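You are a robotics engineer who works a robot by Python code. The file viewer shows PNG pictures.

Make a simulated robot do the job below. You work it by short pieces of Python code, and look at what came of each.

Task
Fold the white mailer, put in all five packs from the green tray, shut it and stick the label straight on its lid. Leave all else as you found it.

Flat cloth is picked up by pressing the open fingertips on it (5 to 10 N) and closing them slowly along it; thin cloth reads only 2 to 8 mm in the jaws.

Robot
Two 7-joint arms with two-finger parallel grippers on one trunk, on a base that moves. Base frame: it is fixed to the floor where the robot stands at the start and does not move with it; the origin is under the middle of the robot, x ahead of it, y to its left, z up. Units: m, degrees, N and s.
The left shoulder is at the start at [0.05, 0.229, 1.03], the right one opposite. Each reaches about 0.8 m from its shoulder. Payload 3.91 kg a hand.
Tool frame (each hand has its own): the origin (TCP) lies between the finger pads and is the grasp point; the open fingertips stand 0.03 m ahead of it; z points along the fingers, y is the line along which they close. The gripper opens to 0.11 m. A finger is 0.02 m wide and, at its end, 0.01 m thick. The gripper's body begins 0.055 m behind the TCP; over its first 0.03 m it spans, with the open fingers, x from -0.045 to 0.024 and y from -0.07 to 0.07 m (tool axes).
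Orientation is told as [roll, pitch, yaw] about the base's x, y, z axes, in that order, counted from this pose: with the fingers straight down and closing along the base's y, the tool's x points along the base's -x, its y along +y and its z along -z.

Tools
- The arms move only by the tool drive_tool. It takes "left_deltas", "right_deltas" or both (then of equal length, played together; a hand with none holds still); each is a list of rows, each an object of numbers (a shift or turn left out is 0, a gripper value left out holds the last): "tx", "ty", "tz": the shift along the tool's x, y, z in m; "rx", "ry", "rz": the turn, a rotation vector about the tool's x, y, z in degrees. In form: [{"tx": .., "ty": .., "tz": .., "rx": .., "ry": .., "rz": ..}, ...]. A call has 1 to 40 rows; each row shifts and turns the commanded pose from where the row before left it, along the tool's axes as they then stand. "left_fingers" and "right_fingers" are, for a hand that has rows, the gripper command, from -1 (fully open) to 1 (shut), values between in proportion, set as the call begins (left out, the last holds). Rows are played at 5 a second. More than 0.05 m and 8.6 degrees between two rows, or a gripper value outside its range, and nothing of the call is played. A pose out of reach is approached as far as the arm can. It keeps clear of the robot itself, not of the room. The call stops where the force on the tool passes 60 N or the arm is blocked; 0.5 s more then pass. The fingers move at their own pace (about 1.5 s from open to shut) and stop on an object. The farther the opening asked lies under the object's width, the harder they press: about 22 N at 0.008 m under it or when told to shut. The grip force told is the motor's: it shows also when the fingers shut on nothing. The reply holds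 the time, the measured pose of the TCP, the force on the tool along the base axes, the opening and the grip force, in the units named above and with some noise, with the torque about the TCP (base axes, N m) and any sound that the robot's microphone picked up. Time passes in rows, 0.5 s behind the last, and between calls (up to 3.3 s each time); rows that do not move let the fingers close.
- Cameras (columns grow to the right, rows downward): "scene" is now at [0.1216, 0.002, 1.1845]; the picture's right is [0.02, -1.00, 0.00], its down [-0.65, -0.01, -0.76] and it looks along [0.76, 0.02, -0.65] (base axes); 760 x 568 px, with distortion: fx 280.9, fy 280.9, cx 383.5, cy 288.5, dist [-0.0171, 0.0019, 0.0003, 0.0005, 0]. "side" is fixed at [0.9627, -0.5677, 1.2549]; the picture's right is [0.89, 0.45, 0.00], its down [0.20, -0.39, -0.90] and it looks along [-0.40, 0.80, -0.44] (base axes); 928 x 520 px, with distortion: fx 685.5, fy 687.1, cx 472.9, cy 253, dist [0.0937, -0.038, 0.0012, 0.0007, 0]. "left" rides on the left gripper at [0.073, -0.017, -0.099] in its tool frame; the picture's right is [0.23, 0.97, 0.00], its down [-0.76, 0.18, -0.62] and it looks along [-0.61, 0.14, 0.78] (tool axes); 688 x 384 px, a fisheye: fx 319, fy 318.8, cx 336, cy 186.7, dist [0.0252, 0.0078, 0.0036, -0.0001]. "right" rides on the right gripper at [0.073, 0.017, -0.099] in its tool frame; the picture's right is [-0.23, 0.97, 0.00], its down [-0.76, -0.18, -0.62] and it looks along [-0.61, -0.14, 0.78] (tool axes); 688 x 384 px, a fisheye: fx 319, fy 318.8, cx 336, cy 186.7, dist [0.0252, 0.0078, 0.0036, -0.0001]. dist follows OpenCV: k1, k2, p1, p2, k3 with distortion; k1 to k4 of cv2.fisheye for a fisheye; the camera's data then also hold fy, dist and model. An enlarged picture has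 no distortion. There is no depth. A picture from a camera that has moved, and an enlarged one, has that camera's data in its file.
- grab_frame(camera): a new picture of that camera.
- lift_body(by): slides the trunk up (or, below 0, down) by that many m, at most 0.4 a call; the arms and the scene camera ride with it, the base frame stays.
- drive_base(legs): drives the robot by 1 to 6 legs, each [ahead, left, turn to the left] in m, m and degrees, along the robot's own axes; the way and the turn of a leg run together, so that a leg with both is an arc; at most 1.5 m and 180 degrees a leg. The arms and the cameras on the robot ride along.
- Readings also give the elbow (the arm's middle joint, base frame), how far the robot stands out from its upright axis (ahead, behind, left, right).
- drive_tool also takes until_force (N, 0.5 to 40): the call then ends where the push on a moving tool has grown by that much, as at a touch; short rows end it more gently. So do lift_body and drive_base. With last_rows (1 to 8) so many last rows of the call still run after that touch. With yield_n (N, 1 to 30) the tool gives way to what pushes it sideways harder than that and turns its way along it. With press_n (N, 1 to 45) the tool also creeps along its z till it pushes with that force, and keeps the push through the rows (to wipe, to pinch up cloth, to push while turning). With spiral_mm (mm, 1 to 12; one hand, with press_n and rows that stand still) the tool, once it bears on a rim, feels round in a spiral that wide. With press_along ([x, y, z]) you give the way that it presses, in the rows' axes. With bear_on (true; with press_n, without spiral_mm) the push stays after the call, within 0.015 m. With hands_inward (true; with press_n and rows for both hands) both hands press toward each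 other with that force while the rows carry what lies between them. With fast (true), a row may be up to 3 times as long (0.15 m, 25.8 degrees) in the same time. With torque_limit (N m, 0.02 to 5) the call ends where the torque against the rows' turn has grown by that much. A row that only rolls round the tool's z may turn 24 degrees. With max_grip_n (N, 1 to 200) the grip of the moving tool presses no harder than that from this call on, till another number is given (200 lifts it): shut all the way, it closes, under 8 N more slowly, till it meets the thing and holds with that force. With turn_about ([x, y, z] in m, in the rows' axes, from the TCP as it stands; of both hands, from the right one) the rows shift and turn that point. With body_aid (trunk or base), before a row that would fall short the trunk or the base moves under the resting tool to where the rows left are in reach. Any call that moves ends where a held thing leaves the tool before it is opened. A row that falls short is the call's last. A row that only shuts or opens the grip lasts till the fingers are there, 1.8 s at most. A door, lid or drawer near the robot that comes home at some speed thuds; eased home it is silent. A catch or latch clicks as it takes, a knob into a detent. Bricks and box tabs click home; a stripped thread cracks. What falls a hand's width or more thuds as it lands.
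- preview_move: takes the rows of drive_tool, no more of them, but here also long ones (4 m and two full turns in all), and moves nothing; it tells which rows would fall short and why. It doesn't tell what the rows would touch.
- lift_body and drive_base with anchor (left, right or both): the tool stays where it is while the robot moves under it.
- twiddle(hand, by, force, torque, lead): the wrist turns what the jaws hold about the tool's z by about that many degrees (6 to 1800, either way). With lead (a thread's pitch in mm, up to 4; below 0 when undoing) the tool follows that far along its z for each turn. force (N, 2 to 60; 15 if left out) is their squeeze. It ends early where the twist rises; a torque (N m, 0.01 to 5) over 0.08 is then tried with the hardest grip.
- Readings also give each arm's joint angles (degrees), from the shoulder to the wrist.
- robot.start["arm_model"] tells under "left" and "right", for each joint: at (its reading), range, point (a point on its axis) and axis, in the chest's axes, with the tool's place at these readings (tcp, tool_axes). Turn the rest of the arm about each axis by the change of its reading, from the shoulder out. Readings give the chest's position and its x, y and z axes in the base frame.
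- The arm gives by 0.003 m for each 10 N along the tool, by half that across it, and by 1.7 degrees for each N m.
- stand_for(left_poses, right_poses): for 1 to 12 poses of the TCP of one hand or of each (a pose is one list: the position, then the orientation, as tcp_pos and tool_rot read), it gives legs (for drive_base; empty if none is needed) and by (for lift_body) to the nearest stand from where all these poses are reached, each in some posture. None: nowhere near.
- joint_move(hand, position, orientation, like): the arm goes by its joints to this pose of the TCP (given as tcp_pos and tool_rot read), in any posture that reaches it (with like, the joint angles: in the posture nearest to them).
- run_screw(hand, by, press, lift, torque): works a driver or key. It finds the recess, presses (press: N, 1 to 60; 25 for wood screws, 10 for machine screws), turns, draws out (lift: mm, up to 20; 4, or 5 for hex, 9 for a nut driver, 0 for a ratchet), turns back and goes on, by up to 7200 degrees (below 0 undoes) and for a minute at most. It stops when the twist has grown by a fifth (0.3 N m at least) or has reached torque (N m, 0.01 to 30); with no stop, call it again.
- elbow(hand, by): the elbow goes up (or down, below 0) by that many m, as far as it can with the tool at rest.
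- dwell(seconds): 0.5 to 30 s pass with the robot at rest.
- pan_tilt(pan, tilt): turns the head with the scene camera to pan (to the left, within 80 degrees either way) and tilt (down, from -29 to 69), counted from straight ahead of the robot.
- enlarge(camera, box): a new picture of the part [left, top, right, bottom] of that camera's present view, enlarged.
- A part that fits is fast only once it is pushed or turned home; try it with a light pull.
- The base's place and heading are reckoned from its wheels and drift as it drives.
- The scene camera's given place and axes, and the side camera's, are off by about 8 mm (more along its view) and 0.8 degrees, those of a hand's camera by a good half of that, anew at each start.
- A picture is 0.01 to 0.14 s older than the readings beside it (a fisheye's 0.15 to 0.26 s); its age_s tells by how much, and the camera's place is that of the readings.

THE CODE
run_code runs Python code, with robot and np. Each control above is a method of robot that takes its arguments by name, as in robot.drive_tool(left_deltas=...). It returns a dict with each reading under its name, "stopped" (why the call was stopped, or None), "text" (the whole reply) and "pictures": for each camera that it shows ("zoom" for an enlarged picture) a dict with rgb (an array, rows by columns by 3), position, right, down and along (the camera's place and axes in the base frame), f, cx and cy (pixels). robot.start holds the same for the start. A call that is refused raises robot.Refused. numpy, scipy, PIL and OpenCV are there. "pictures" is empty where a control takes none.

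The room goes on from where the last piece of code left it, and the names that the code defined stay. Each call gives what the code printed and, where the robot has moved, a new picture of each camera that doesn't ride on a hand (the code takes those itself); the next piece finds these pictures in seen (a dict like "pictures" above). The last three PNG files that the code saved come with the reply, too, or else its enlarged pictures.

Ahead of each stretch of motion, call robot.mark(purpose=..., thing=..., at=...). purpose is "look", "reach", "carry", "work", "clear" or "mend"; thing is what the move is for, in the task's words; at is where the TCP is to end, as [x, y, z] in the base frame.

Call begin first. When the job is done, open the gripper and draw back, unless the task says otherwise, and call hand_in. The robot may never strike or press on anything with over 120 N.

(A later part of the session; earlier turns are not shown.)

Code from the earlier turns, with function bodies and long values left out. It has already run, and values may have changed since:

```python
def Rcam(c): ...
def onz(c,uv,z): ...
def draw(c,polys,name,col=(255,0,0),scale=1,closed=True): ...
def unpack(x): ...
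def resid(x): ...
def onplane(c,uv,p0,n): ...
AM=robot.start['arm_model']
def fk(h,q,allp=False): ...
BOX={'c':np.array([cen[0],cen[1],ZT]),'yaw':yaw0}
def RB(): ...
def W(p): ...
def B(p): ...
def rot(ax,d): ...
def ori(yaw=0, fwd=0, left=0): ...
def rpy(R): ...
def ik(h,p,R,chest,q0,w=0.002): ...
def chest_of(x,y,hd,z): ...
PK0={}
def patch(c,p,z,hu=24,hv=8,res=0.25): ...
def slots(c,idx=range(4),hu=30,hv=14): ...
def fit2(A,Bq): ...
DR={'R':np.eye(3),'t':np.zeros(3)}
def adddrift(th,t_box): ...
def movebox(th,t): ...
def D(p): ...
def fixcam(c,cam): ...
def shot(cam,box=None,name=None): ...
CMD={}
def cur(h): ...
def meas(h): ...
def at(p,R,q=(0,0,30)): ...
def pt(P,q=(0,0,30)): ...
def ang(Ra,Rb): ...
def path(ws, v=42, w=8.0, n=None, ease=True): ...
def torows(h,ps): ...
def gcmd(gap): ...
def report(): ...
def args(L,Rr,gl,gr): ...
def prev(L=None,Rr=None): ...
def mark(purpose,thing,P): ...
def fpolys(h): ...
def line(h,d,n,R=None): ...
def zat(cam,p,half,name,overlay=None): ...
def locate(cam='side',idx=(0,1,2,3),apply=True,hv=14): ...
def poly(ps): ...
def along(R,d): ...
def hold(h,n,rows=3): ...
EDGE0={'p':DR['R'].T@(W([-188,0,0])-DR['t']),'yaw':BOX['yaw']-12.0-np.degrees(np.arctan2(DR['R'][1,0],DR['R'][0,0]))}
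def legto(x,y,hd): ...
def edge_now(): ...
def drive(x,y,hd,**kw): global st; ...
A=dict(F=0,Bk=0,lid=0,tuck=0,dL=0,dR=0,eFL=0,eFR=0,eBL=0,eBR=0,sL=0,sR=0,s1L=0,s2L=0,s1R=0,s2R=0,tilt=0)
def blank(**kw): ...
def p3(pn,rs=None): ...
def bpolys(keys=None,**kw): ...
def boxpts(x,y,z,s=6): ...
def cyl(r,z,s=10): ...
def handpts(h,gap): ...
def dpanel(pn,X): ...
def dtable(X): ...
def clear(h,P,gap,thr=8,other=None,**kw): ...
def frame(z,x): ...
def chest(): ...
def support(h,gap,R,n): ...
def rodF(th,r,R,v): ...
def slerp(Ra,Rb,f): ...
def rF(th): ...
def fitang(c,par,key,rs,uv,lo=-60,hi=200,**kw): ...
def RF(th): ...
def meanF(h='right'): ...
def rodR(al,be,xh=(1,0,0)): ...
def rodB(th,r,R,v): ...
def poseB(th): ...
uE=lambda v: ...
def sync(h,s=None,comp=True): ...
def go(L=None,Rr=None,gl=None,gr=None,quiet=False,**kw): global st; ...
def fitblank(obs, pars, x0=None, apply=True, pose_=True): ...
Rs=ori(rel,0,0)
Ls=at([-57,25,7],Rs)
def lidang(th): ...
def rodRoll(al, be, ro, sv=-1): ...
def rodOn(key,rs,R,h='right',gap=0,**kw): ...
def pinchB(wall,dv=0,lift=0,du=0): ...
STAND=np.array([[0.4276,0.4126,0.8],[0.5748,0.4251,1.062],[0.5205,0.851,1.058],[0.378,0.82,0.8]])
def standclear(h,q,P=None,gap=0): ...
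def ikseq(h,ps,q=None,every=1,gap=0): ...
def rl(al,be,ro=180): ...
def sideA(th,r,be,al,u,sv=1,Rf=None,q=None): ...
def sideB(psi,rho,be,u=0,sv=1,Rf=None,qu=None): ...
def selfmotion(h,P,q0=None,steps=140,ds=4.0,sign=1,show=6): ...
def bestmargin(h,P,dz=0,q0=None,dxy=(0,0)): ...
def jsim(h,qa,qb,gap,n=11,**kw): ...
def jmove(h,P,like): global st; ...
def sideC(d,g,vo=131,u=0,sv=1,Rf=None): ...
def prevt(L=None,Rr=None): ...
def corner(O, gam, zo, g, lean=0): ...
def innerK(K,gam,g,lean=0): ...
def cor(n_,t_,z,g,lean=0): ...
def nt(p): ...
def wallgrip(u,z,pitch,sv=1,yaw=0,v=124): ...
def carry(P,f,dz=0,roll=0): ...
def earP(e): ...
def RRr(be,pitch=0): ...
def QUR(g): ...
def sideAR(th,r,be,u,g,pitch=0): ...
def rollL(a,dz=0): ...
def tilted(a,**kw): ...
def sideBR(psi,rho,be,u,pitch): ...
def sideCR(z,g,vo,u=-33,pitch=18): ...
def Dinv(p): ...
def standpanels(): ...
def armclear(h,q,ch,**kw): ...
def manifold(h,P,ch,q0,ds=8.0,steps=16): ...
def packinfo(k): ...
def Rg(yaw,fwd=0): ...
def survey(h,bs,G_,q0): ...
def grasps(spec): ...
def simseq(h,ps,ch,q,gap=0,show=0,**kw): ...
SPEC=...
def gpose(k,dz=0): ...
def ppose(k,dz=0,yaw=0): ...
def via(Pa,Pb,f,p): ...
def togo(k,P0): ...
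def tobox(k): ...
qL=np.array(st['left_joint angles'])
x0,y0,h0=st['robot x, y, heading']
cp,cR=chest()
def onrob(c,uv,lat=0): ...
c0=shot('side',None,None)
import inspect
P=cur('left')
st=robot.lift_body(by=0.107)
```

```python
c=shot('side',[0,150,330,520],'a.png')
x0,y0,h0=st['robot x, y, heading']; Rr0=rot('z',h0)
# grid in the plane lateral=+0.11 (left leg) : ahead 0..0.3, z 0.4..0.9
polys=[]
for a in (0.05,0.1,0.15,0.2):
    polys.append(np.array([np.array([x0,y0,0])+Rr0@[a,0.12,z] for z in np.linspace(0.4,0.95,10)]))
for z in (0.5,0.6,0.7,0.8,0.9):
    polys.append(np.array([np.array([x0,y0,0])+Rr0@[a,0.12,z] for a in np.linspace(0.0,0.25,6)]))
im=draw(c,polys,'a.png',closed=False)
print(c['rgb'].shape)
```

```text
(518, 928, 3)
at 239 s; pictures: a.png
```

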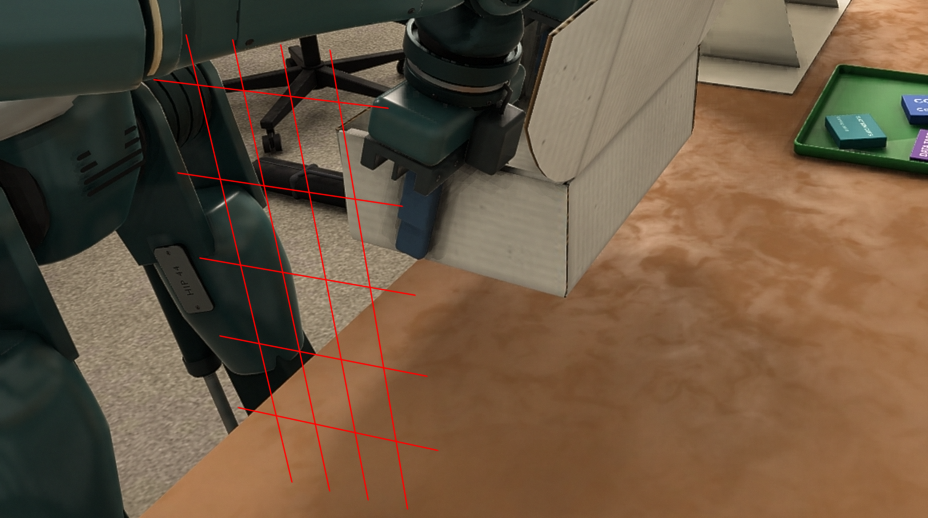

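```python
x0,y0,h0=st['robot x, y, heading']; cp,cR=chest(); rel=rot('z',-h0)@(cp-[x0,y0,0]); print(rel)
qL=np.array(st['left_joint angles'])
def arc(x,y,hd,n=11):
    a,l,th=legto(x,y,hd); out=[]; p=np.array([x0,y0]); h=h0; N=200; out.append((p[0],p[1],h))
    for i in range(N):
        hm=np.radians(h+th/N/2); p=p+np.array([a*np.cos(hm)-l*np.sin(hm),a*np.sin(hm)+l*np.cos(hm)])/N; h+=th/N
        if (i+1)%(N//(n-1))==0: out.append((p[0],p[1],h))
    return out
for x,y,h in arc(0.262,0.01,-12):
    ch=(np.array([x,y,0])+rot('z',h)@rel,rot('z',h))
    print(np.round([x,y,h],3),armclear('left',qL,ch))
print(D(STAND)); print(EDGE0, DR)
```

```text
[0.0032 0.0005 1.2671]
[ 0.162 -0.141 11.4  ] (192, 90, 269)
[ 0.17  -0.124  9.06 ] (172, 73, 269)
[ 0.177 -0.108  6.72 ] (152, 57, 269)
[ 0.186 -0.091  4.38 ] (131, 40, 269)
[ 0.195 -0.076  2.04 ] (109, 24, 269)
[ 0.205 -0.06  -0.3  ] (88, 8, 269)
[ 0.215 -0.045 -2.64 ] (71, -8, 269)
[ 0.226 -0.031 -4.98 ] (58, -24, 269)
[ 0.237 -0.017 -7.32 ] (51, -39, 269)
[ 0.249 -0.003 -9.66 ] (51, -37, 269)
[  0.262   0.01  -12.   ] (59, -27, 269)
[[0.4238 0.4148 0.8   ]
 [0.5709 0.4286 1.062 ]
 [0.5127 0.854  1.058 ]
 [0.3705 0.8217 0.8   ]]
{'p': array([ 0.4568, -0.0392,  0.7998]), 'yaw': np.float64(7.03213768181428)} {'R': array([[ 1.    , -0.0091,  0.    ],
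       [ 0.0091,  1.    ,  0.    ],
       [ 0.    ,  0.    ,  1.    ]]), 't': array([-0.    , -0.0017,  0.    ])}
at 239 s; pictures: none, as the robot has not moved
```

```python
base0=list(st['robot x, y, heading']); tL0=CMD['left'][0].copy()
def ride(p,b0,b1): return np.r_[b1[:2],0]+rot('z',b1[2]-b0[2])@(np.array(p)-np.r_[b0[:2],0])
robot.mark(purpose='carry',thing='white mailer',at=[round(float(x),4) for x in ride(tL0,base0,[0.262,0.01,-12])])
drive(0.262,0.01,-12)
base1=list(st['robot x, y, heading'])
BOXold=dict(c=BOX['c'].copy(),yaw=BOX['yaw'])
BOX['c']=ride(BOX['c'],base0,base1); BOX['yaw']+=base1[2]-base0[2]
print(BOX); report(); print(st['text'])
```

```text
[0.2421, -0.0197, -7.2]
t 245.3 stopped: stopped in leg 1: the robot was blocked (the scanner: something stands in the base's way); the commanded pose is now the measured one
left tcp [ 84.4 103.3 130.2] tip [ 76.8 106.4 101.3] err [0. 0. 0.] 0.0 F [-0.5  0.2 -0.6] M [-0.05  0.12  0.  ] gap 0.0091 grip 21.9 q [ 61  41 -81 101  79 -94  55]
right tcp [  26.3 -140.9  126.2] tip [  17.4 -137.6   97.7] err [0. 0. 0.] 0.0 F [ 0.8  0.5 -0.9] M [ 0.15 -0.08 -0.04] gap 0.0096 grip 5.9 q [  64   25  -84   91  -97   91 -111]
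   | stops so far: 2, the hardest at 79 N
   | stopped in leg 1: the robot was blocked (the scanner: something stands in the base's way); the commanded pose is now the measured one
{'c': array([ 0.6725, -0.0246,  0.7998]), 'yaw': np.float64(-10.691485496341219)}
t 245.3 stopped: stopped in leg 1: the robot was blocked (the scanner: something stands in the base's way); the commanded pose is now the measured one
left tcp [-54.8 122.4 130.2] tip [-63.  122.9 101.3] err [0. 0. 0.] 0.0 F [-0.5  0.  -0.6] M [-0.09  0.1   0.  ] gap 0.0091 grip 21.9 q [ 61  41 -81 101  79 -94  55]
right tcp [ -32.  -127.6  126.2] tip [ -41.4 -127.3   97.7] err [0. 0. 0.] 0.0 F [ 0.6  0.7 -0.9] M [ 0.17 -0.03 -0.04] gap 0.0096 grip 5.9 q [  64   25  -84   91  -97   91 -111]
   | stops so far: 2, the hardest at 79 N
   | stopped in leg 1: the robot was blocked (the scanner: something stands in the base's way); the commanded pose is now the measured one
t: 245.3
left_tcp_pos: [0.6413, 0.1059, 0.93]
left_tool_rot: [0.7, 15.9, -11.7]
left_contact_force: [-0.5, 0.1, -0.6]
left_moment: [-0.07, 0.11, 0.0]
left_finger_gap: 0.0091
left_grip_force: 21.9
left_joint angles: [60.8, 41.2, -80.6, 101.3, 79.3, -94.0, 55.0]
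left_elbow: [0.5574, 0.3604, 1.1523]
right_tcp_pos: [0.6174, -0.144, 0.926]
right_tool_rot: [0.4, 18.4, -11.1]
right_contact_force: [0.7, 0.6, -0.9]
right_moment: [0.16, -0.06, -0.04]
right_finger_gap: 0.0096
right_grip_force: 5.9
right_joint angles: [63.6, 25.2, -84.0, 91.0, -96.8, 91.3, -111.2]
right_elbow: [0.5003, -0.3994, 1.1445]
trunk travel left (down, up): [-0.488, 0.015]
robot x, y, heading: [0.2421, -0.0197, -7.2]
stands out: [0.503, 0.295, 0.483, 0.405]
chest position: [0.2401, -0.0196, 1.2675]
chest axes: [[0.9914, -0.1306, -0.0001], [0.1306, 0.9914, 0.0], [0.0001, 0.0, 1.0]]
head pan, tilt: [0.1, 42.1]
stops so far: 2, the hardest at 79 N
stopped in leg 1: the robot was blocked (the scanner: something stands in the base's way); the commanded pose is now the measured one
at 245 s; pictures: scene, side
```

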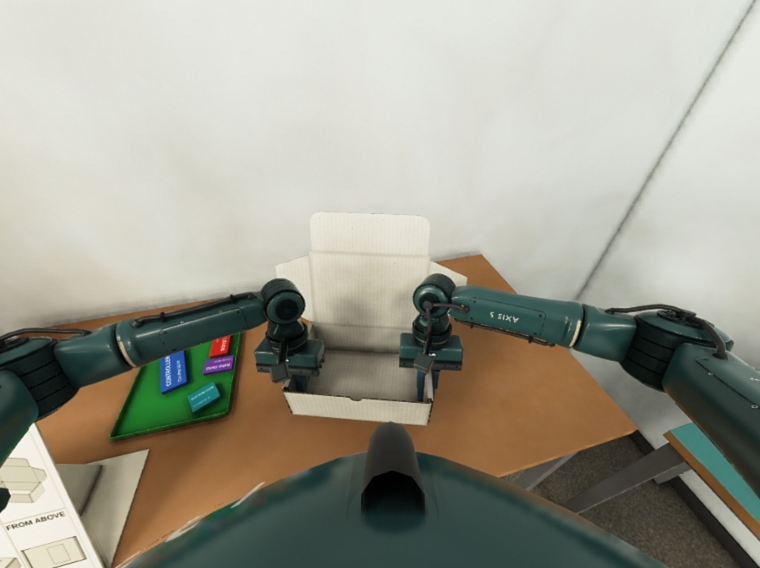

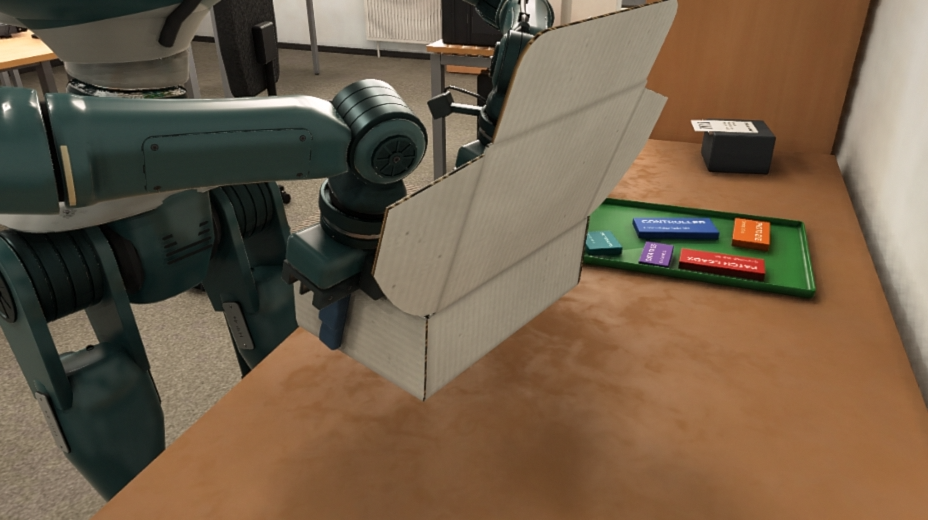

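```python
polys=[D(PK0[k]) for k in PK0]
c=shot('scene',[90,280,290,450]); draw(c,polys,'a.png')
c2=shot('side',[560,170,860,320]); draw(c2,polys,'b.png')
print(PK0.keys())
```

```text
dict_keys(['orange', 'blue', 'teal', 'purple', 'red'])
at 245 s; pictures: a.png, b.png
```

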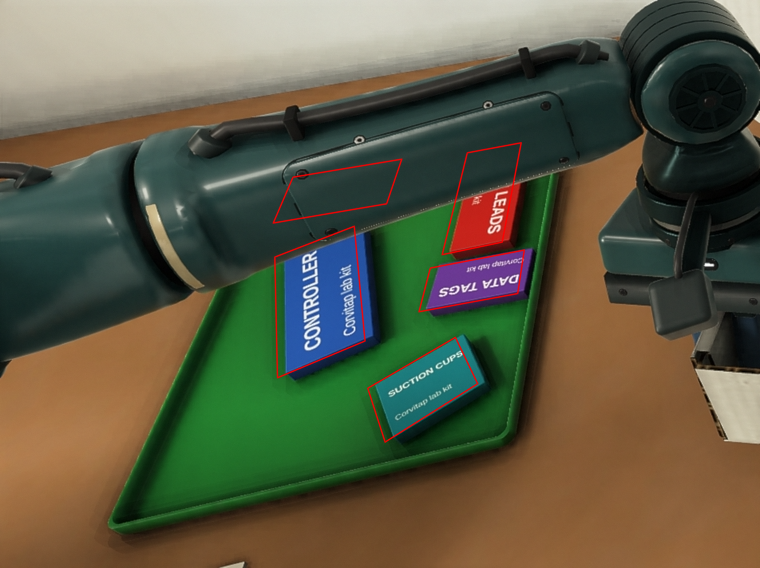

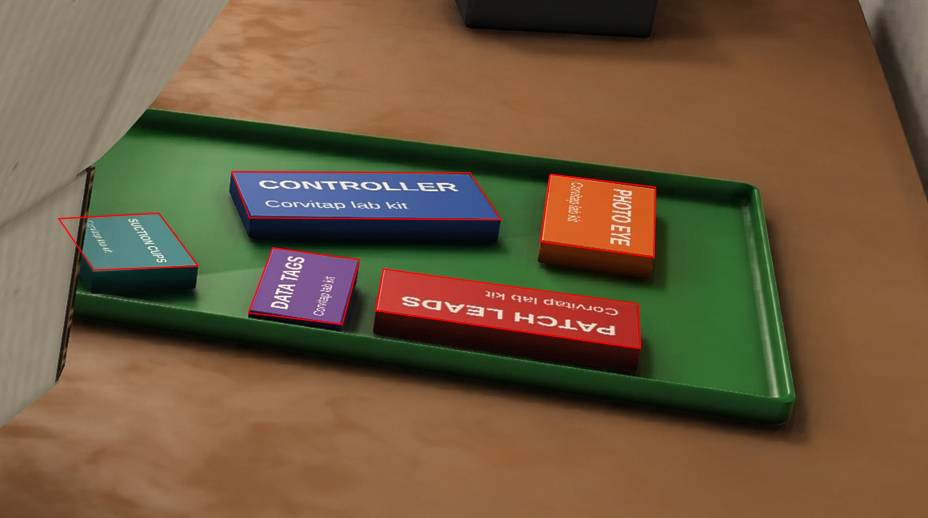

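```python
ob={'blue':[(286,373),(371,337)],'teal':[(376,383),(464,336),(486,379),(393,437)],'purple':[(437,265),(531,250),(526,292),(430,307)],'red':[(451,254),(509,242)]}
ds=[]
for k,l in ob.items():
    Q=D(PK0[k])
    for uv in l:
        p=np.ravel(onz(c,uv,Q[0][2])); i=np.argmin(np.linalg.norm(Q-p,axis=1)); ds.append(p-Q[i]); print(k,np.round((p-Q[i])*1000,1))
print(np.mean(ds,0)*1000)
```

```text
blue [ 2.9 -4.4 -0.5]
blue [ 2.4 -3.6  0. ]
teal [ 2.2 -5.5  1.1]
teal [-1.2 -7.4  1.5]
teal [ 2.4 -5.2  0. ]
teal [ 1.7 -5.4  1.6]
purple [ 2.7 -3.9 -1.2]
purple [-0.3 -5.2 -1.1]
purple [ 0.1 -6.4  0. ]
purple [ 3.4 -6.6 -1. ]
red [-0.8 -7.3  0. ]
red [-1.1 -5.9  0. ]
[ 1.2018 -5.5635  0.0294]
at 245 s; pictures: none, as the robot has not moved
```

```python
DR['t']=DR['t']+np.array([0.0012,-0.0055,0])
BOXheld=dict(c=BOX['c'].copy(),yaw=BOX['yaw']); HL=cur('left'); HR=cur('right')
print(A)
qL=np.array(st['left_joint angles']); qR=np.array(st['right_joint angles'])
def trial(cx,cy,yaw,chz=None,show=0):
    BOX['c']=np.array([cx,cy,0.7998]); BOX['yaw']=yaw
    ch=chest()
    if chz: ch=(np.r_[ch[0][:2],chz],ch[1])
    PL=(HL[0]-[0,0,93],HL[1]); PR=(HR[0]-[0,0,93],HR[1])
    held=lambda P:(B(BOXheld['c']+rot('z',BOXheld['yaw'])@P[0]/1000),RB().T@rot('z',BOXheld['yaw'])@P[1])
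    print('down L'); q=simseq('left',path([held(HL),PL]),ch,qL); print('down R'); simseq('right',path([held(HR),PR]),ch,qR)
    P0=at([-40,125,110],Rg(0,10)); q=simseq('left',path([PL,P0]),ch,q)
    for k in('blue','red','teal','orange','purple'):
        print(k); q=simseq('left',path(togo(k,P0)),ch,q,gap=65,show=show); q=simseq('left',path(tobox(k)),ch,q,gap=50,show=show); P0=ppose(k,110-pt(ppose(k))[2]); q=simseq('left',path([ppose(k),P0]),ch,q)
    BOX['c']=BOXheld['c'].copy(); BOX['yaw']=BOXheld['yaw']
trial(0.70,-0.045,-6)
```

```text
{'F': 86.5, 'Bk': 89, 'lid': -13, 'tuck': 0, 'dL': 0, 'dR': 10, 'eFL': 90, 'eFR': 90, 'eBL': 90, 'eBR': 90, 'sL': 90, 'sR': 90, 's1L': 90, 's2L': 90, 's1R': 90, 's2R': 90, 'tilt': 0}
down L
  end [ 54  32 -84  84  73 -84  53] err 0.0 margin 23 stand 48 box 70 table 176
down R
  end [  59   19  -88   69 -101   84 -131] err 0.0 margin 25 stand 518 box 35 table 169
  end [ 59  44 -81 114  55 -84  71] err 0.0 margin 30 stand 42 box 84 table 193
blue
  end [ 56  47 -71  32  84 -67  15] err 0.0 margin 30 stand 11 box 136 table 181
  end [ 56  23 -84  78  61 -76  59] err 0.0 margin 27 stand 18 box 61 table 182
  end [ 64  27 -80  91  67 -88  63] err 0.0 margin 27 stand 95 box 66 table 201
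red
  end [ 62  29 -71  16  79 -60   0] err 0.1 margin 14 stand 45 box 93 table 180
  end [ 55  15 -86  79  50 -76  69] err 0.0 margin 26 stand 44 box 91 table 181
  end [ 63  18 -81  91  57 -88  72] err 0.0 margin 27 stand 134 box 95 table 200
teal
  end [ 53  64 -84  81  77 -61 -28] err 0.0 margin 28 stand -1 box 116 table 181
  end [ 57   1 -86  62  60 -77  64] err 0.0 margin 24 stand 12 box 69 table 182
  end [ 66   6 -82  76  65 -89  70] err 0.0 margin 26 stand 204 box 73 table 201
orange
  end [ 59  35 -65   8  88 -45 -21] err 16.3 margin 6 stand 35 box 98 table 173
  end [ 51  23 -83  89  35 -74  73] err 9.1 margin 6 stand 30 box 104 table 184
  end [ 58  25 -79 100  42 -86  73] err 0.0 margin 29 stand 91 box 120 table 200
purple
  end [ 58  48 -81  56  81 -65 -67] err 0.0 margin 30 stand 24 box 143 table 181
  end [ 55  16 -85  82  58 -81  68] err 0.0 margin 24 stand 32 box 99 table 194
  end [ 62  19 -80  92  64 -91  73] err 0.0 margin 24 stand 131 box 103 table 210
at 245 s; pictures: none, as the robot has not moved
```

```python
print(AM['left']['range'])
ch=chest()
for k in ('teal','blue','orange'):
    c_,a_,l1,l2=packinfo(k); print(k,np.round(c_),round(a_+BOX['yaw'],1),round(l1),round(l2))
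```

```text
[[-66.0, 170.0], [-23.0, 147.0], [-147.0, 147.0], [2.0, 144.0], [-164.0, 164.0], [-115.0, 115.0], [-172.0, 172.0]]
teal [-26. 376.  15.] 34.2 49 59
blue [ 39. 496.  14.] 24.9 119 55
orange [139. 544.  14.] 7.0 50 86
at 245 s; pictures: none, as the robot has not moved
```

```python
ch=chest()
for k,q0 in (('teal',[53,64,-84,81,77,-61,-28]),('blue',[56,47,-71,32,84,-67,15])):
    print(k)
    for q in manifold('left',gpose(k),ch,q0,ds=12,steps=12):
        print('  ',np.round(q).astype(int),armclear('left',q,ch)[0],np.round(fk('left',q,True)[2][3]@ch[1].T+ch[0],3))
for fw in (20,25,30,35,40):
    SPEC['orange']=(0,fw,-6,(32,32,15)); P=gpose('orange'); q,e=ik('left',W(P[0]),RB()@P[1],ch,np.array([59,35,-65,20,88,-45,-21.])); print(fw,np.round(q),round(e*1000,1),armclear('left',q,ch))
SPEC['orange']=(0,20,-6,(32,32,15))
```

```text
teal
   [ 13  28   5  81  26 -97 -57] 29 [0.417 0.334 1.004]
   [ 12  33  -1  81  32 -95 -52] 17 [0.416 0.358 1.017]
   [ 13  38  -8  81  39 -91 -48] 5 [0.417 0.379 1.033]
   [ 14  43 -15  81  45 -88 -44] -5 [0.421 0.398 1.05 ]
   [ 16  48 -22  81  50 -84 -40] -13 [0.426 0.414 1.068]
   [ 20  52 -30  81  55 -80 -37] -19 [0.433 0.427 1.087]
   [ 24  56 -39  81  60 -76 -35] -23 [0.44  0.436 1.105]
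   [ 29  59 -48  81  64 -73 -33] -24 [0.448 0.443 1.121]
   [ 34  61 -57  81  68 -70 -31] -20 [0.455 0.448 1.136]
   [ 40  62 -66  81  71 -66 -30] -14 [0.463 0.45  1.15 ]
   [ 46  63 -75  81  74 -63 -29] -8 [0.47  0.452 1.163]
   [ 53  64 -84  81  77 -61 -28] -1 [0.478 0.452 1.176]
   [ 59  64 -93  81  80 -58 -28] 6 [0.485 0.451 1.188]
   [  66   64 -102   81   83  -55  -27] 14 [0.493 0.449 1.2  ]
   [  72   63 -112   81   86  -52  -27] 22 [0.502 0.446 1.211]
   [  78   61 -121   81   90  -48  -26] 29 [0.511 0.442 1.223]
   [  84   59 -130   81   94  -45  -27] 37 [0.521 0.436 1.236]
   [  89   57 -138   81   99  -41  -27] 45 [0.531 0.427 1.248]
   [  93   54 -146   81  104  -37  -29] 54 [0.543 0.417 1.26 ]
blue
   [ 45  27  24  32   0 -82  -3] 26 [0.542 0.319 1.085]
   [ 44  29  16  32   9 -82   0] 19 [0.538 0.327 1.086]
   [ 43  31   8  32  17 -81   2] 12 [0.534 0.336 1.088]
   [ 43  33  -1  32  25 -81   4] 6 [0.531 0.345 1.092]
   [ 43  36  -9  32  33 -79   7] 1 [0.529 0.353 1.096]
   [ 44  38 -18  32  40 -78   8] -2 [0.528 0.361 1.102]
   [ 45  40 -26  32  48 -76  10] -4 [0.528 0.367 1.108]
   [ 46  42 -35  32  55 -75  12] -4 [0.528 0.373 1.115]
   [ 48  43 -44  32  63 -73  13] -2 [0.529 0.378 1.122]
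   [ 50  45 -53  32  70 -71  14] 1 [0.531 0.382 1.13 ]
   [ 53  46 -62  32  77 -69  14] 6 [0.533 0.385 1.137]
   [ 56  47 -71  32  84 -67  15] 11 [0.536 0.387 1.145]
   [ 58  47 -80  32  91 -65  15] 16 [0.539 0.388 1.152]
   [ 61  47 -89  32  98 -63  15] 22 [0.543 0.388 1.159]
   [ 64  47 -98  32 105 -61  14] 27 [0.547 0.387 1.166]
   [  67   47 -107   32  112  -59   13] 33 [0.551 0.385 1.173]
   [  69   46 -116   32  120  -57   12] 39 [0.555 0.383 1.179]
   [  72   45 -125   32  127  -55   11] 45 [0.56  0.379 1.185]
   [  74   44 -133   32  135  -54    9] 50 [0.565 0.375 1.189]
   [  76   43 -141   32  143  -53    8] 55 [0.569 0.37  1.194]
20 [ 59.  35. -64.   8.  87. -45. -21.] 16.3 (41, 246, 173)
25 [ 58.  36. -63.   8.  90. -41. -24.] 6.3 (34, 249, 165)
30 [ 53.  41. -63.  19.  90. -36. -18.] 0.0 (6, 266, 156)
35 [ 49.  47. -64.  30.  87. -29. -11.] 0.0 (-18, 276, 147)
40 [ 45.  49. -63.  36.  85. -22.  -7.] 0.1 (-31, 280, 136)
at 245 s; pictures: none, as the robot has not moved
```

```python
HNG=np.array([81,0,83.5])
def lidf(phi):
    a=np.radians(phi); return np.array([-np.cos(a),0,np.sin(a)]),np.array([-np.sin(a),0,-np.cos(a)])
def flapP(h,phi,d,r=95,s=48,beta=40,cs=1,back=0):
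    sg=1 if h=='left' else -1; er,n=lidf(phi); v=np.array([0,sg,0.]); dd=np.radians(d); b=np.radians(beta)
    es=np.cos(dd)*v+np.sin(dd)*n; z=-(np.cos(b)*er+np.sin(b)*es); x=cs*(np.sin(b)*er-np.cos(b)*es)
    R=np.array([x,np.cross(z,x),z]).T
    return at(HNG+116*v+r*er+s*es-back*z,R)
def tuckP(phi,tau,s=40,vv=-85,cs=1,lean=0,back=0):
    er,n=lidf(phi); t=np.radians(tau); et=np.cos(t)*er+np.sin(t)*n; l=np.radians(lean)
    z=np.cos(l)*np.array([0,1.,0])-np.sin(l)*et; x=cs*(np.cos(l)*et+np.sin(l)*np.array([0,1.,0])); R=np.array([x,np.cross(z,x),z]).T
    return at(HNG+158*er+s*et+[0,vv,0]-back*z,R)
def setbox(cx,cy,yaw): BOX['c']=np.array([cx,cy,0.7998]); BOX['yaw']=yaw
def seqq(h,ps,q,ch=None,show=True,**kw):
    ch=ch or chest(); rg=np.array(AM[h]['range']); o=[]
    for P in ps:
        q,e=ik(h,W(P[0]),RB()@P[1],ch,q); pts=fk(h,q,True)[2]@ch[1].T+ch[0]
        o.append(q)
        if show: print('   ',np.round(q).astype(int),'err',round(e*1000),'mg',round(np.minimum(q-rg[:,0],rg[:,1]-q).min()),'stand',armclear(h,q,ch)[0] if h=='left' else '', 'elbow',np.round((pts[3]-ch[0])@ch[1],2),'wrist',np.round((pts[5]-ch[0])@ch[1],2))
    return o
setbox(0.755,-0.075,-7)
qR=np.array(st['right_joint angles']); qL=np.array(st['left_joint angles'])
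def travel(h,Pa,Pb,q,ch=None): return seqq(h,path([Pa,Pb],v=40,w=10),q,ch,show=False)[-1]
PR=(HR[0]-[0,0,93],HR[1]); PL=(HL[0]-[0,0,93],HL[1])
for cs in(1,-1):
    print('tuck cs',cs); ps=[tuckP(104,0,cs=cs),tuckP(95,30,cs=cs),tuckP(85,60,cs=cs),tuckP(75,85,cs=cs),tuckP(65,108,cs=cs),tuckP(77,58,cs=cs)]
    q=travel('right',PR,ps[0],qR); o=seqq('right',ps,q)
for h,q0,P0 in(('right',qR,PR),('left',qL,PL)):
  for cs in(1,-1):
    print('flap',h,cs); ps=[flapP(h,77,0,cs=cs),flapP(h,77,30,cs=cs),flapP(h,77,60,cs=cs),flapP(h,75,93,cs=cs),flapP(h,62,93,cs=cs),flapP(h,48,93,cs=cs)]
    q=travel(h,P0,ps[0],q0); o=seqq(h,ps,q)
setbox(*BOXheld['c'][:2],BOXheld['yaw'])
```

```text
tuck cs 1
    [ 70   8 -44   8 -46  91 -91] err 15 mg 6 stand  elbow [ 0.34 -0.26 -0.09] wrist [ 0.63 -0.29 -0.19]
    [  55   20  -38   42  -49   82 -118] err 0 mg 33 stand  elbow [ 0.3  -0.32 -0.16] wrist [ 0.6  -0.29 -0.19]
    [  42   24  -31   60  -53   78 -153] err 0 mg 19 stand  elbow [ 0.26 -0.34 -0.2 ] wrist [ 0.55 -0.29 -0.21]
    [  28    5    5   74  -90   96 -172] err 27 mg 0 stand  elbow [ 0.21 -0.26 -0.26] wrist [ 0.51 -0.29 -0.22]
    [  21   26  -19   99  -90   65 -172] err 117 mg 0 stand  elbow [ 0.17 -0.36 -0.26] wrist [ 0.44 -0.26 -0.17]
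    [  33   18  -15   68  -67   84 -154] err 0 mg 18 stand  elbow [ 0.23 -0.32 -0.24] wrist [ 0.53 -0.29 -0.22]
tuck cs -1
    [  75    8 -137    8 -134  -91  -97] err 15 mg 6 stand  elbow [ 0.34 -0.26 -0.09] wrist [ 0.63 -0.29 -0.19]
    [  72    7 -136    2 -134 -100 -135] err 20 mg 0 stand  elbow [ 0.34 -0.25 -0.11] wrist [ 0.62 -0.29 -0.2 ]
    [  68    7 -107    2 -164 -105 -172] err 50 mg 0 stand  elbow [ 0.34 -0.25 -0.12] wrist [ 0.61 -0.29 -0.23]
    [  70    7 -111    2 -164 -106 -172] err 158 mg 0 stand  elbow [ 0.34 -0.25 -0.11] wrist [ 0.62 -0.29 -0.21]
    [  73    5 -118    2 -164 -103 -172] err 272 mg 0 stand  elbow [ 0.34 -0.24 -0.1 ] wrist [ 0.63 -0.27 -0.18]
    [  68    7 -108    2 -164 -107 -172] err 75 mg 0 stand  elbow [ 0.33 -0.25 -0.12] wrist [ 0.61 -0.29 -0.23]
flap right 1
    [ 59  40 -62  74 -81  63 -76] err 0 mg 52 stand  elbow [ 0.27 -0.42 -0.12] wrist [ 0.54 -0.29 -0.13]
    [  44   48  -55   99 -109   45  -28] err 0 mg 45 stand  elbow [ 0.21 -0.45 -0.15] wrist [ 0.45 -0.27 -0.15]
    [  24   36  -39  113 -156   57   17] err 0 mg 8 stand  elbow [ 0.17 -0.4  -0.23] wrist [ 0.38 -0.2  -0.16]
    [  88   26 -123  112 -164   75  118] err 0 mg 0 stand  elbow [ 0.33 -0.35 -0.02] wrist [ 0.35 -0.1  -0.18]
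    [  96    5 -147  111 -164   85  149] err 14 mg 0 stand  elbow [ 0.36 -0.24  0.02] wrist [ 0.31 -0.08 -0.23]
    [  86   -1 -147  102 -164  101  152] err 44 mg 0 stand  elbow [ 0.36 -0.21 -0.04] wrist [ 0.29 -0.05 -0.29]
flap right -1
    [ 103   31 -147   74 -164  -36 -129] err 25 mg 0 stand  elbow [ 0.32 -0.38  0.04] wrist [ 0.53 -0.3  -0.15]
    [ 106   41 -143   99 -156   -1 -121] err 0 mg 4 stand  elbow [ 0.29 -0.42  0.05] wrist [ 0.45 -0.27 -0.15]
    [  79   49 -109  113 -164   41 -109] err 0 mg 0 stand  elbow [ 0.26 -0.45 -0.05] wrist [ 0.38 -0.2  -0.16]
    [  88   26 -124  112 -164   75  -62] err 0 mg 0 stand  elbow [ 0.34 -0.35 -0.02] wrist [ 0.35 -0.1  -0.18]
    [  96    5 -147  111 -164   85  -31] err 14 mg 0 stand  elbow [ 0.36 -0.24  0.02] wrist [ 0.31 -0.08 -0.23]
    [  86   -1 -147  102 -164  101  -28] err 44 mg 0 stand  elbow [ 0.36 -0.21 -0.04] wrist [ 0.29 -0.05 -0.29]
flap left 1
    [ 56  42 -56  74  98 -66 103] err 0 mg 49 stand 40 elbow [ 0.26  0.42 -0.13] wrist [ 0.54  0.32 -0.13]
    [ 40  50 -50  99  73 -46 149] err 0 mg 23 stand 28 elbow [ 0.19  0.46 -0.15] wrist [ 0.44  0.29 -0.15]
    [ 11  19 -15 114  24 -66 172] err 0 mg 0 stand 108 elbow [ 0.12  0.33 -0.29] wrist [ 0.38  0.22 -0.16]
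    [ -1 -23  -4 116 -18 -59 172] err 15 mg 0 stand 305 elbow [ 0.07  0.11 -0.29] wrist [ 0.35  0.13 -0.18]
    [-12 -23  -4 114 -15 -33 172] err 9 mg 0 stand 304 elbow [ 0.01  0.11 -0.28] wrist [ 0.31  0.13 -0.24]
    [-18 -23  -3 104 -13  -5 172] err 0 mg 0 stand 306 elbow [-0.02  0.11 -0.28] wrist [ 0.28  0.12 -0.31]
flap left -1
    [ 59  44 -63  74 102 -63 -78] err 0 mg 52 stand 48 elbow [ 0.26  0.43 -0.11] wrist [ 0.54  0.32 -0.13]
    [ 45  53 -57  99  75 -42 -30] err 0 mg 45 stand 33 elbow [ 0.2   0.47 -0.13] wrist [ 0.44  0.29 -0.15]
    [ 24  41 -39 114  26 -55  19] err 0 mg 30 stand 46 elbow [ 0.16  0.42 -0.21] wrist [ 0.38  0.22 -0.16]
    [ 17  20 -39 114 -13 -75  49] err 0 mg 30 stand 104 elbow [ 0.15  0.32 -0.28] wrist [ 0.35  0.12 -0.18]
    [  8  22 -43 113 -34 -61  62] err 0 mg 31 stand 110 elbow [ 0.1   0.33 -0.29] wrist [ 0.31  0.12 -0.24]
    [  4  24 -48 104 -63 -52  88] err 0 mg 40 stand 117 elbow [ 0.08  0.34 -0.29] wrist [ 0.28  0.12 -0.31]
at 245 s; pictures: none, as the robot has not moved
```

```python
def raise_elbow(h,P,q,by,ch):
    el=lambda q:(fk(h,q,True)[2][3]@ch[1].T+ch[0])[2]; z0=el(q); M=manifold(h,P,ch,q,ds=4,steps=40)
    return min(M,key=lambda x:abs(el(x)-z0-by)+1e-5*np.abs(x-q).sum())
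SPEC['orange']=(0,27,-11,(36,32,15))
def trial(cx,cy,yaw,by=0.07,show=0,order=('blue','red','teal','orange','purple')):
    setbox(cx,cy,yaw); ch=chest()
    PL=(HL[0]-[0,0,93],HL[1]); PR=(HR[0]-[0,0,93],HR[1])
    held=lambda P:(B(BOXheld['c']+rot('z',BOXheld['yaw'])@P[0]/1000),RB().T@rot('z',BOXheld['yaw'])@P[1])
    print('down L'); q=simseq('left',path([held(HL),PL]),ch,qL); print('down R'); simseq('right',path([held(HR),PR]),ch,qR)
    q=raise_elbow('left',PL,q,by,ch); print('raised',np.round(q))
    P0=at([-40,125,110],Rg(0,10)); q=simseq('left',path([PL,P0]),ch,q)
    for k in order:
        print(k); q=simseq('left',path(togo(k,P0)),ch,q,gap=65,show=show); q=simseq('left',path(tobox(k)),ch,q,gap=50,show=show); P0=ppose(k,110-pt(ppose(k))[2]); q=simseq('left',path([ppose(k),P0]),ch,q)
    setbox(*BOXheld['c'][:2],BOXheld['yaw'])
trial(0.725,-0.08,-7,0.07)
```

```text
down L
  end [ 57  24 -84  74  74 -85  49] err 0.0 margin 22 stand 51 box 70 table 176
down R
  end [  60   20  -87   62  -99   84 -137] err 0.0 margin 25 stand 521 box 35 table 169
raised [  74.   22. -113.   74.   96.  -69.   51.]
  end [  88   34 -114  106   70  -64   80] err 0.0 margin 33 stand 144 box 84 table 193
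blue
  end [  66   47 -105   32  111  -59   14] err 0.0 margin 30 stand 32 box 138 table 181
  end [  73   13 -111   66   84  -61   59] err 0.0 margin 36 stand 45 box 61 table 182
  end [  85   18 -108   80   88  -70   63] err 0.0 margin 36 stand 184 box 66 table 201
red
  end [  66   29 -100   16  105  -56    0] err 0.1 margin 14 stand 83 box 92 table 180
  end [  71    5 -110   66   72  -61   71] err 0.0 margin 26 stand 83 box 91 table 181
  end [  82   10 -105   79   77  -70   74] err 0.0 margin 29 stand 214 box 95 table 200
teal
  end [  75   62 -116   81   88  -50  -27] err 0.0 margin 31 stand 25 box 115 table 181
  end [  69  -10 -109   44   86  -65   59] err 0.0 margin 13 stand 34 box 69 table 182
  end [  81   -4 -105   61   89  -74   66] err 0.0 margin 14 stand 267 box 73 table 201
orange
  end [ 59  40 -91  15 116 -36 -21] err 0.1 margin 13 stand 21 box 98 table 161
  end [  66   16 -104   84   38  -64   88] err 0.0 margin 27 stand 25 box 91 table 174
  end [  74   20 -100   95   45  -73   86] err 0.0 margin 40 stand 150 box 107 table 190
purple
  end [  70   48 -106   56   96  -57  -67] err 0.0 margin 36 stand 51 box 165 table 181
  end [  72    7 -107   70   78  -66   69] err 0.0 margin 30 stand 59 box 99 table 194
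  end [  81   11 -103   81   83  -74   73] err 0.0 margin 31 stand 208 box 103 table 210
at 245 s; pictures: none, as the robot has not moved
```

```python
trial(0.725,-0.075,-7,0.11)
```

```text
down L
  end [ 56  25 -84  74  74 -85  49] err 0.0 margin 23 stand 52 box 70 table 176
down R
  end [  60   19  -87   62  -99   84 -137] err 0.0 margin 25 stand 520 box 35 table 169
raised [  84.   17. -131.   74.  111.  -58.   48.]
  end [ 105   24 -137  106   80  -46   85] err 0.0 margin 10 stand 198 box 84 table 193
blue
  end [  72   45 -125   32  127  -55   11] err 0.0 margin 8 stand 45 box 138 table 181
  end [  83    8 -129   67  100  -50   58] err 0.0 margin 12 stand 60 box 61 table 182
  end [  96   14 -126   80  104  -57   61] err 0.0 margin 18 stand 227 box 66 table 201
red
  end [  68   28 -117   16  122  -54   -1] err 0.1 margin 11 stand 95 box 92 table 180
  end [  81    0 -128   67   87  -49   74] err 0.0 margin 12 stand 96 box 91 table 181
  end [  94    5 -123   80   92  -56   76] err 0.0 margin 20 stand 252 box 95 table 200
teal
  end [  87   58 -136   81   97  -42  -27] err 0.0 margin 10 stand 32 box 115 table 181
  end [  76  -12 -126   45  104  -57   59] err 0.0 margin 11 stand 35 box 69 table 182
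  end [  91   -7 -121   62  107  -63   65] err 0.0 margin 12 stand 285 box 73 table 201
orange
  end [  62   40 -107   15  132  -35  -23] err 0.1 margin 2 stand 24 box 98 table 161
  end [  76   13 -120   84   45  -56   98] err 0.1 margin 13 stand 35 box 91 table 174
  end [  86   17 -116   95   53  -63   95] err 0.0 margin 28 stand 192 box 107 table 190
purple
  end [  77   46 -122   56  108  -51  -69] err 0.0 margin 16 stand 70 box 165 table 181
  end [  83    2 -126   71   95  -53   70] err 0.0 margin 19 stand 80 box 99 table 194
  end [  94    6 -122   82   99  -60   72] err 0.0 margin 21 stand 250 box 103 table 210
at 245 s; pictures: none, as the robot has not moved
```

```python
setbox(0.725,-0.075,-7)
L0,R0_=cur('left'),cur('right')
def endpose(H,dpitch,zt):
    R=rot('y',dpitch)@H[1]; t=pt(H).copy(); t[2]=zt; return at(t,R)
print(rpy(RB()@HL[1]) if True else '')
Le=endpose(HL,-2.5,9.0); Re=endpose(HR,-2.5,9.5)
print(np.round(Le[1][:,2],3),np.round(HL[1][:,2],3),np.round(pt(Le),1),np.round(pt(Re),1),np.round(pt(L0),1),np.round(pt(R0_),1))
fs=[(0.08,0.01),(0.25,0.08),(0.48,0.22),(0.70,0.42),(0.87,0.62),(0.97,0.79),(1,0.90),(1,0.96),(1,1)]
def mix(Pa,Pb,f,g):
    a,b=pt(Pa),pt(Pb); p=a+(b-a)*f; p[2]=a[2]+(b[2]-a[2])*g; return at(p,slerp(Pa[1],Pb[1],f))
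Ls=[mix(L0,Le,*x) for x in fs]; Rs=[mix(R0_,Re,*x) for x in fs]
print([round(np.linalg.norm(a[0]-b[0]),1) for a,b in zip(Ls,Rs)])
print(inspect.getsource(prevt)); prevt(Ls,Rs)
```

```text
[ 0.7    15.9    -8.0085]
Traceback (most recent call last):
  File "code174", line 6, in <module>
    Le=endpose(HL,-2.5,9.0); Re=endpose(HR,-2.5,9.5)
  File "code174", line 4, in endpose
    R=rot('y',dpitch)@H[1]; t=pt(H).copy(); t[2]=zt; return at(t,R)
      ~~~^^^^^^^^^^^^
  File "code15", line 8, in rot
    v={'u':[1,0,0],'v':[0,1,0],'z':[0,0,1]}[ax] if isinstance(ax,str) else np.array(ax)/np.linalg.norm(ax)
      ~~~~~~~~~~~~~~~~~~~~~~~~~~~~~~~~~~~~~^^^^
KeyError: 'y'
at 245 s; pictures: none, as the robot has not moved
```

```python
def endpose(H,dpitch,zt):
    R=rot('v',dpitch)@H[1]; t=pt(H).copy(); t[2]=zt; return at(t,R)
Le=endpose(HL,-2.5,9.0); Re=endpose(HR,-2.5,9.5)
print(np.round(Le[1][:,2],3),np.round(HL[1][:,2],3),np.round(pt(Le),1),np.round(pt(Re),1),np.round(pt(L0),1),np.round(pt(R0_),1))
fs=[(0.08,0.01),(0.25,0.08),(0.48,0.22),(0.70,0.42),(0.87,0.62),(0.97,0.79),(1,0.90),(1,0.96),(1,1)]
def mix(Pa,Pb,f,g):
    a,b=pt(Pa),pt(Pb); p=a+(b-a)*f; p[2]=a[2]+(b[2]-a[2])*g; return at(p,slerp(Pa[1],Pb[1],f))
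Ls=[mix(L0,Le,*x) for x in fs]; Rs=[mix(R0_,Re,*x) for x in fs]
print([round(np.linalg.norm(a[0]-b[0]),1) for a,b in zip(Ls,Rs)])
print(robot.preview_move(**args(Ls,Rs,None,None))['text'])
```

```text
[-0.231  0.017 -0.973] [-0.274  0.017 -0.962] [-63.  122.9   9. ] [ -41.4 -127.3    9.5] [-113.3  170.4  101.3] [-107.8  -80.7   97.7]
[np.float64(251.0), np.float64(251.0), np.float64(250.9), np.float64(250.9), np.float64(251.0), np.float64(251.0), np.float64(251.0), np.float64(251.0), np.float64(251.0)]
every row is in reach
at 245 s; pictures: scene, side
```

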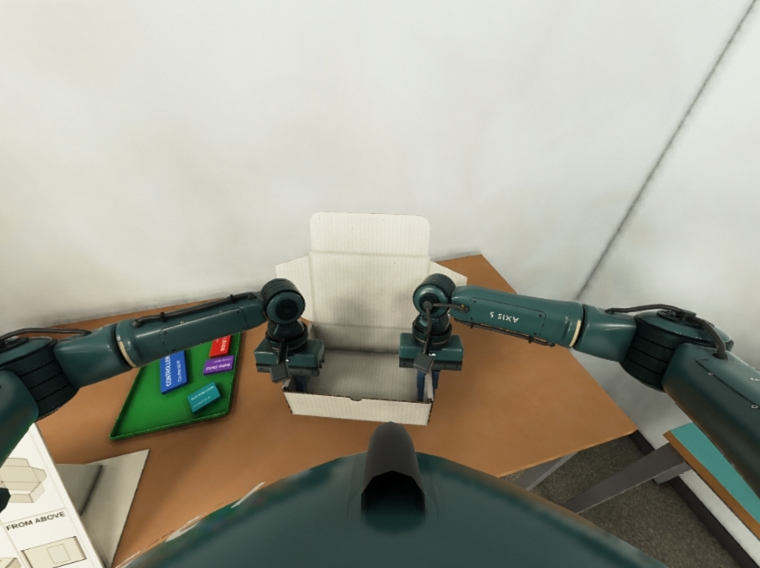

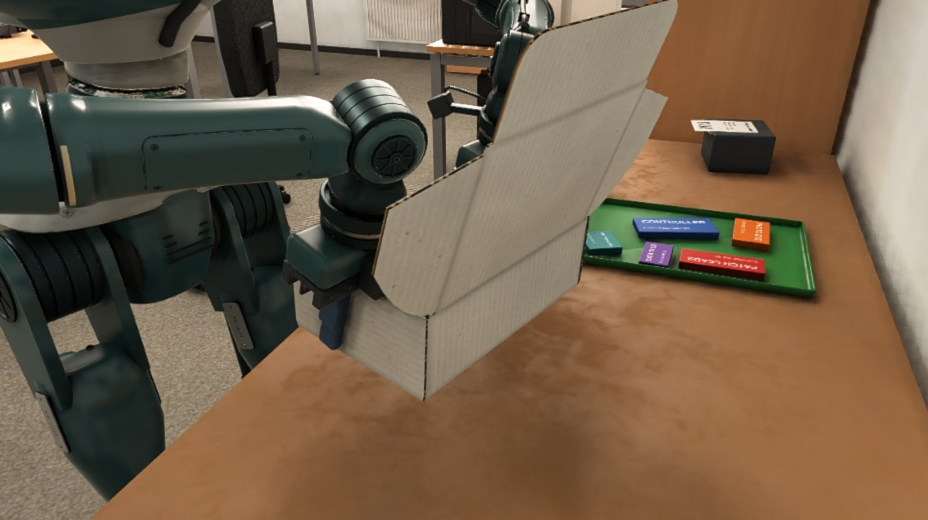

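```python
mark('carry','white mailer',Le); go(Ls,Rs)
```

```text
t 247.5 stopped: None
left tcp [-55.6 122.3  39.9] tip [-62.2 122.8  10.6] err [ 0.5 -0.1  1.7] 0.7 F [-1.2  1.   3.9] M [-0.19 -0.4   0.07] gap 0.0091 grip 22.4 q [ 56  26 -83  78  71 -84  51]
right tcp [ -33.3 -128.9   42.2] tip [ -41.2 -128.8   13.2] err [-0.1 -1.4  3.8] 0.9 F [-1.9 -1.2  4. ] M [ 0.02 -0.37 -0.15] gap 0.0095 grip 5.6 q [  60   21  -87   68 -102   83 -133]
   | left joints allow a turn about the tool's z of: [220.0, -160.0]
   | right joints allow a turn about the tool's z of: [310.0, -30.0]
   | stops so far: 2, the hardest at 79 N
at 247 s; pictures: scene, side
```

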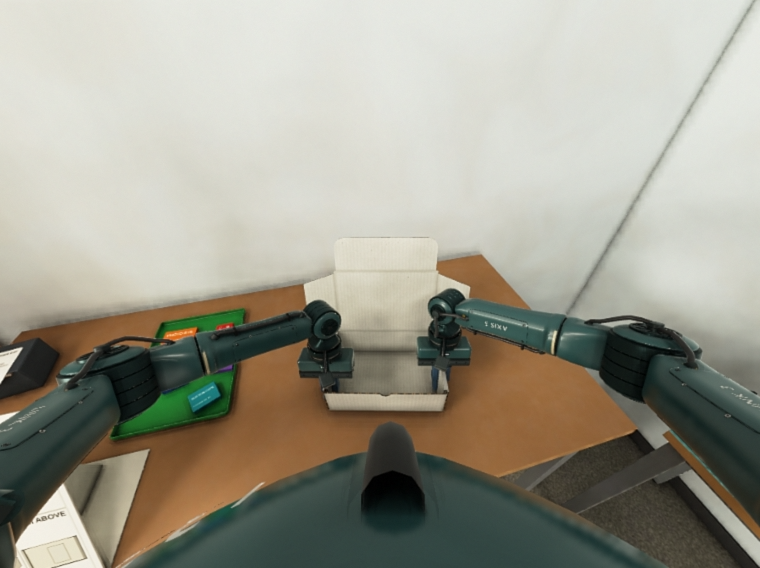

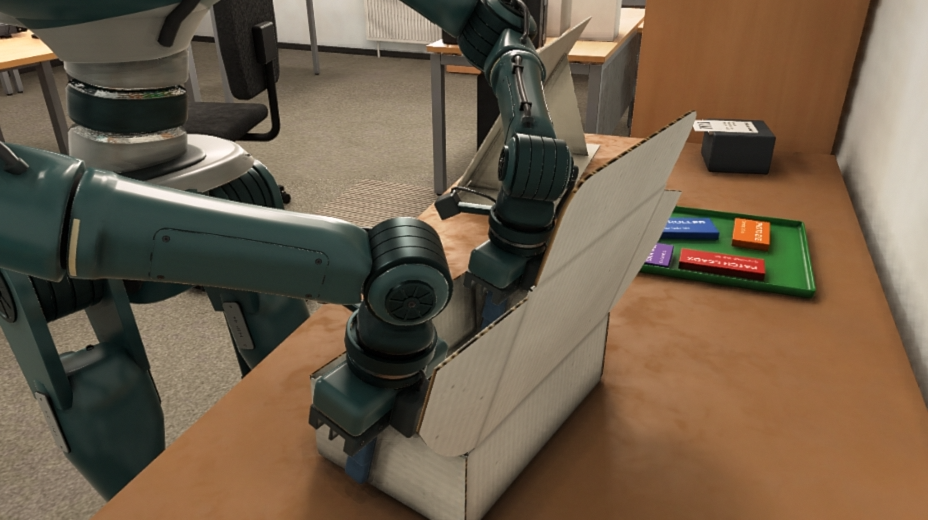

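```python
L0,R0_=cur('left'),cur('right')
P0=at([-45,127,112],Rg(0,8)); PRu=at([-52,-131,112],Rg(0,0))
Ls=[L0]*2+path([L0,via(L0,P0,0.25,[-58,123,50]),via(L0,P0,0.7,[-50,124,92]),P0],v=30,w=6)
Rs=[R0_]*2+path([R0_,via(R0_,PRu,0.25,[-43,-128,50]),via(R0_,PRu,0.7,[-48,-128.5,92]),PRu],v=30,w=6)
print(len(Ls),len(Rs))
for P in Ls[2:]: print(clear('left',P,28,thr=6))
for P in Rs[2:]: print(clear('right',P,28,thr=6))
mark('clear','white mailer',P0); go(Ls,Rs,28,28,max_grip_n=200)
```

```text
8 7
[]
[]
[]
[]
[]
[]
['f+/inR 5']
['f+/inR 5']
['f+/inR 5']
[]
[]
t 250.9 stopped: None
left tcp [-50.8 126.8 143.5] tip [-46.5 126.9 113.8] err [-1.7 -0.2  1.8] 0.3 F [ 0.  -0.2 -0.1] M [ 0.05 -0.   -0.03] gap 0.0277 grip 0.1 q [ 62  38 -81 107  59 -85  68]
right tcp [ -53.  -130.5  145.2] tip [ -52.9 -130.7  115.2] err [-1.   0.5  3.2] 0.4 F [-0.6  1.2  0.6] M [0.01 0.04 0.02] gap 0.0276 grip 0.0 q [  68   34  -86  100 -110   85 -114]
   | left joints allow a turn about the tool's z of: [250.0, -140.0]
   | right joints allow a turn about the tool's z of: [310.0, -60.0]
   | stops so far: 2, the hardest at 79 N
at 251 s; pictures: scene, side
```

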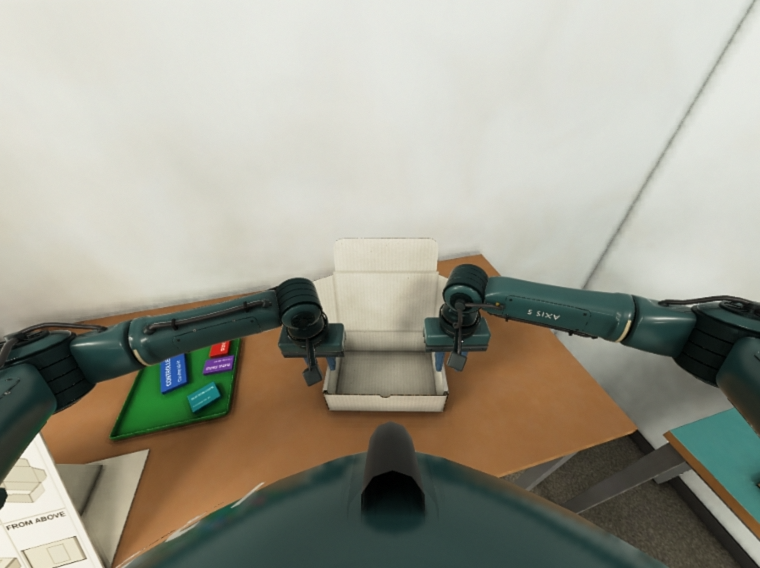

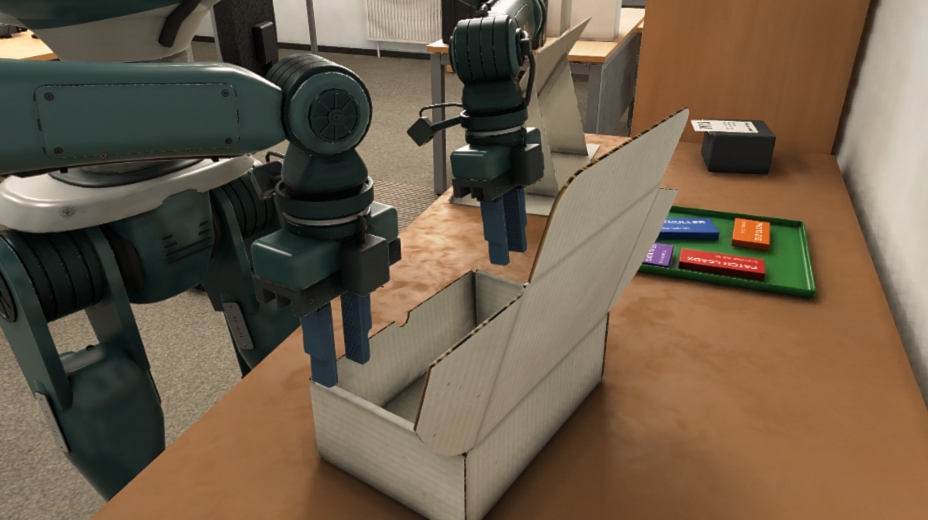

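```python
cS=shot('scene',[290,230,480,420]); draw(cS,bpolys(),'a.png')
cL=shot('left'); draw(cL,bpolys(),'b.png',scale=1.5); cR=shot('right'); draw(cR,bpolys(),'c.png',scale=1.5)
```

```text
at 251 s; pictures: a.png, b.png, c.png
```

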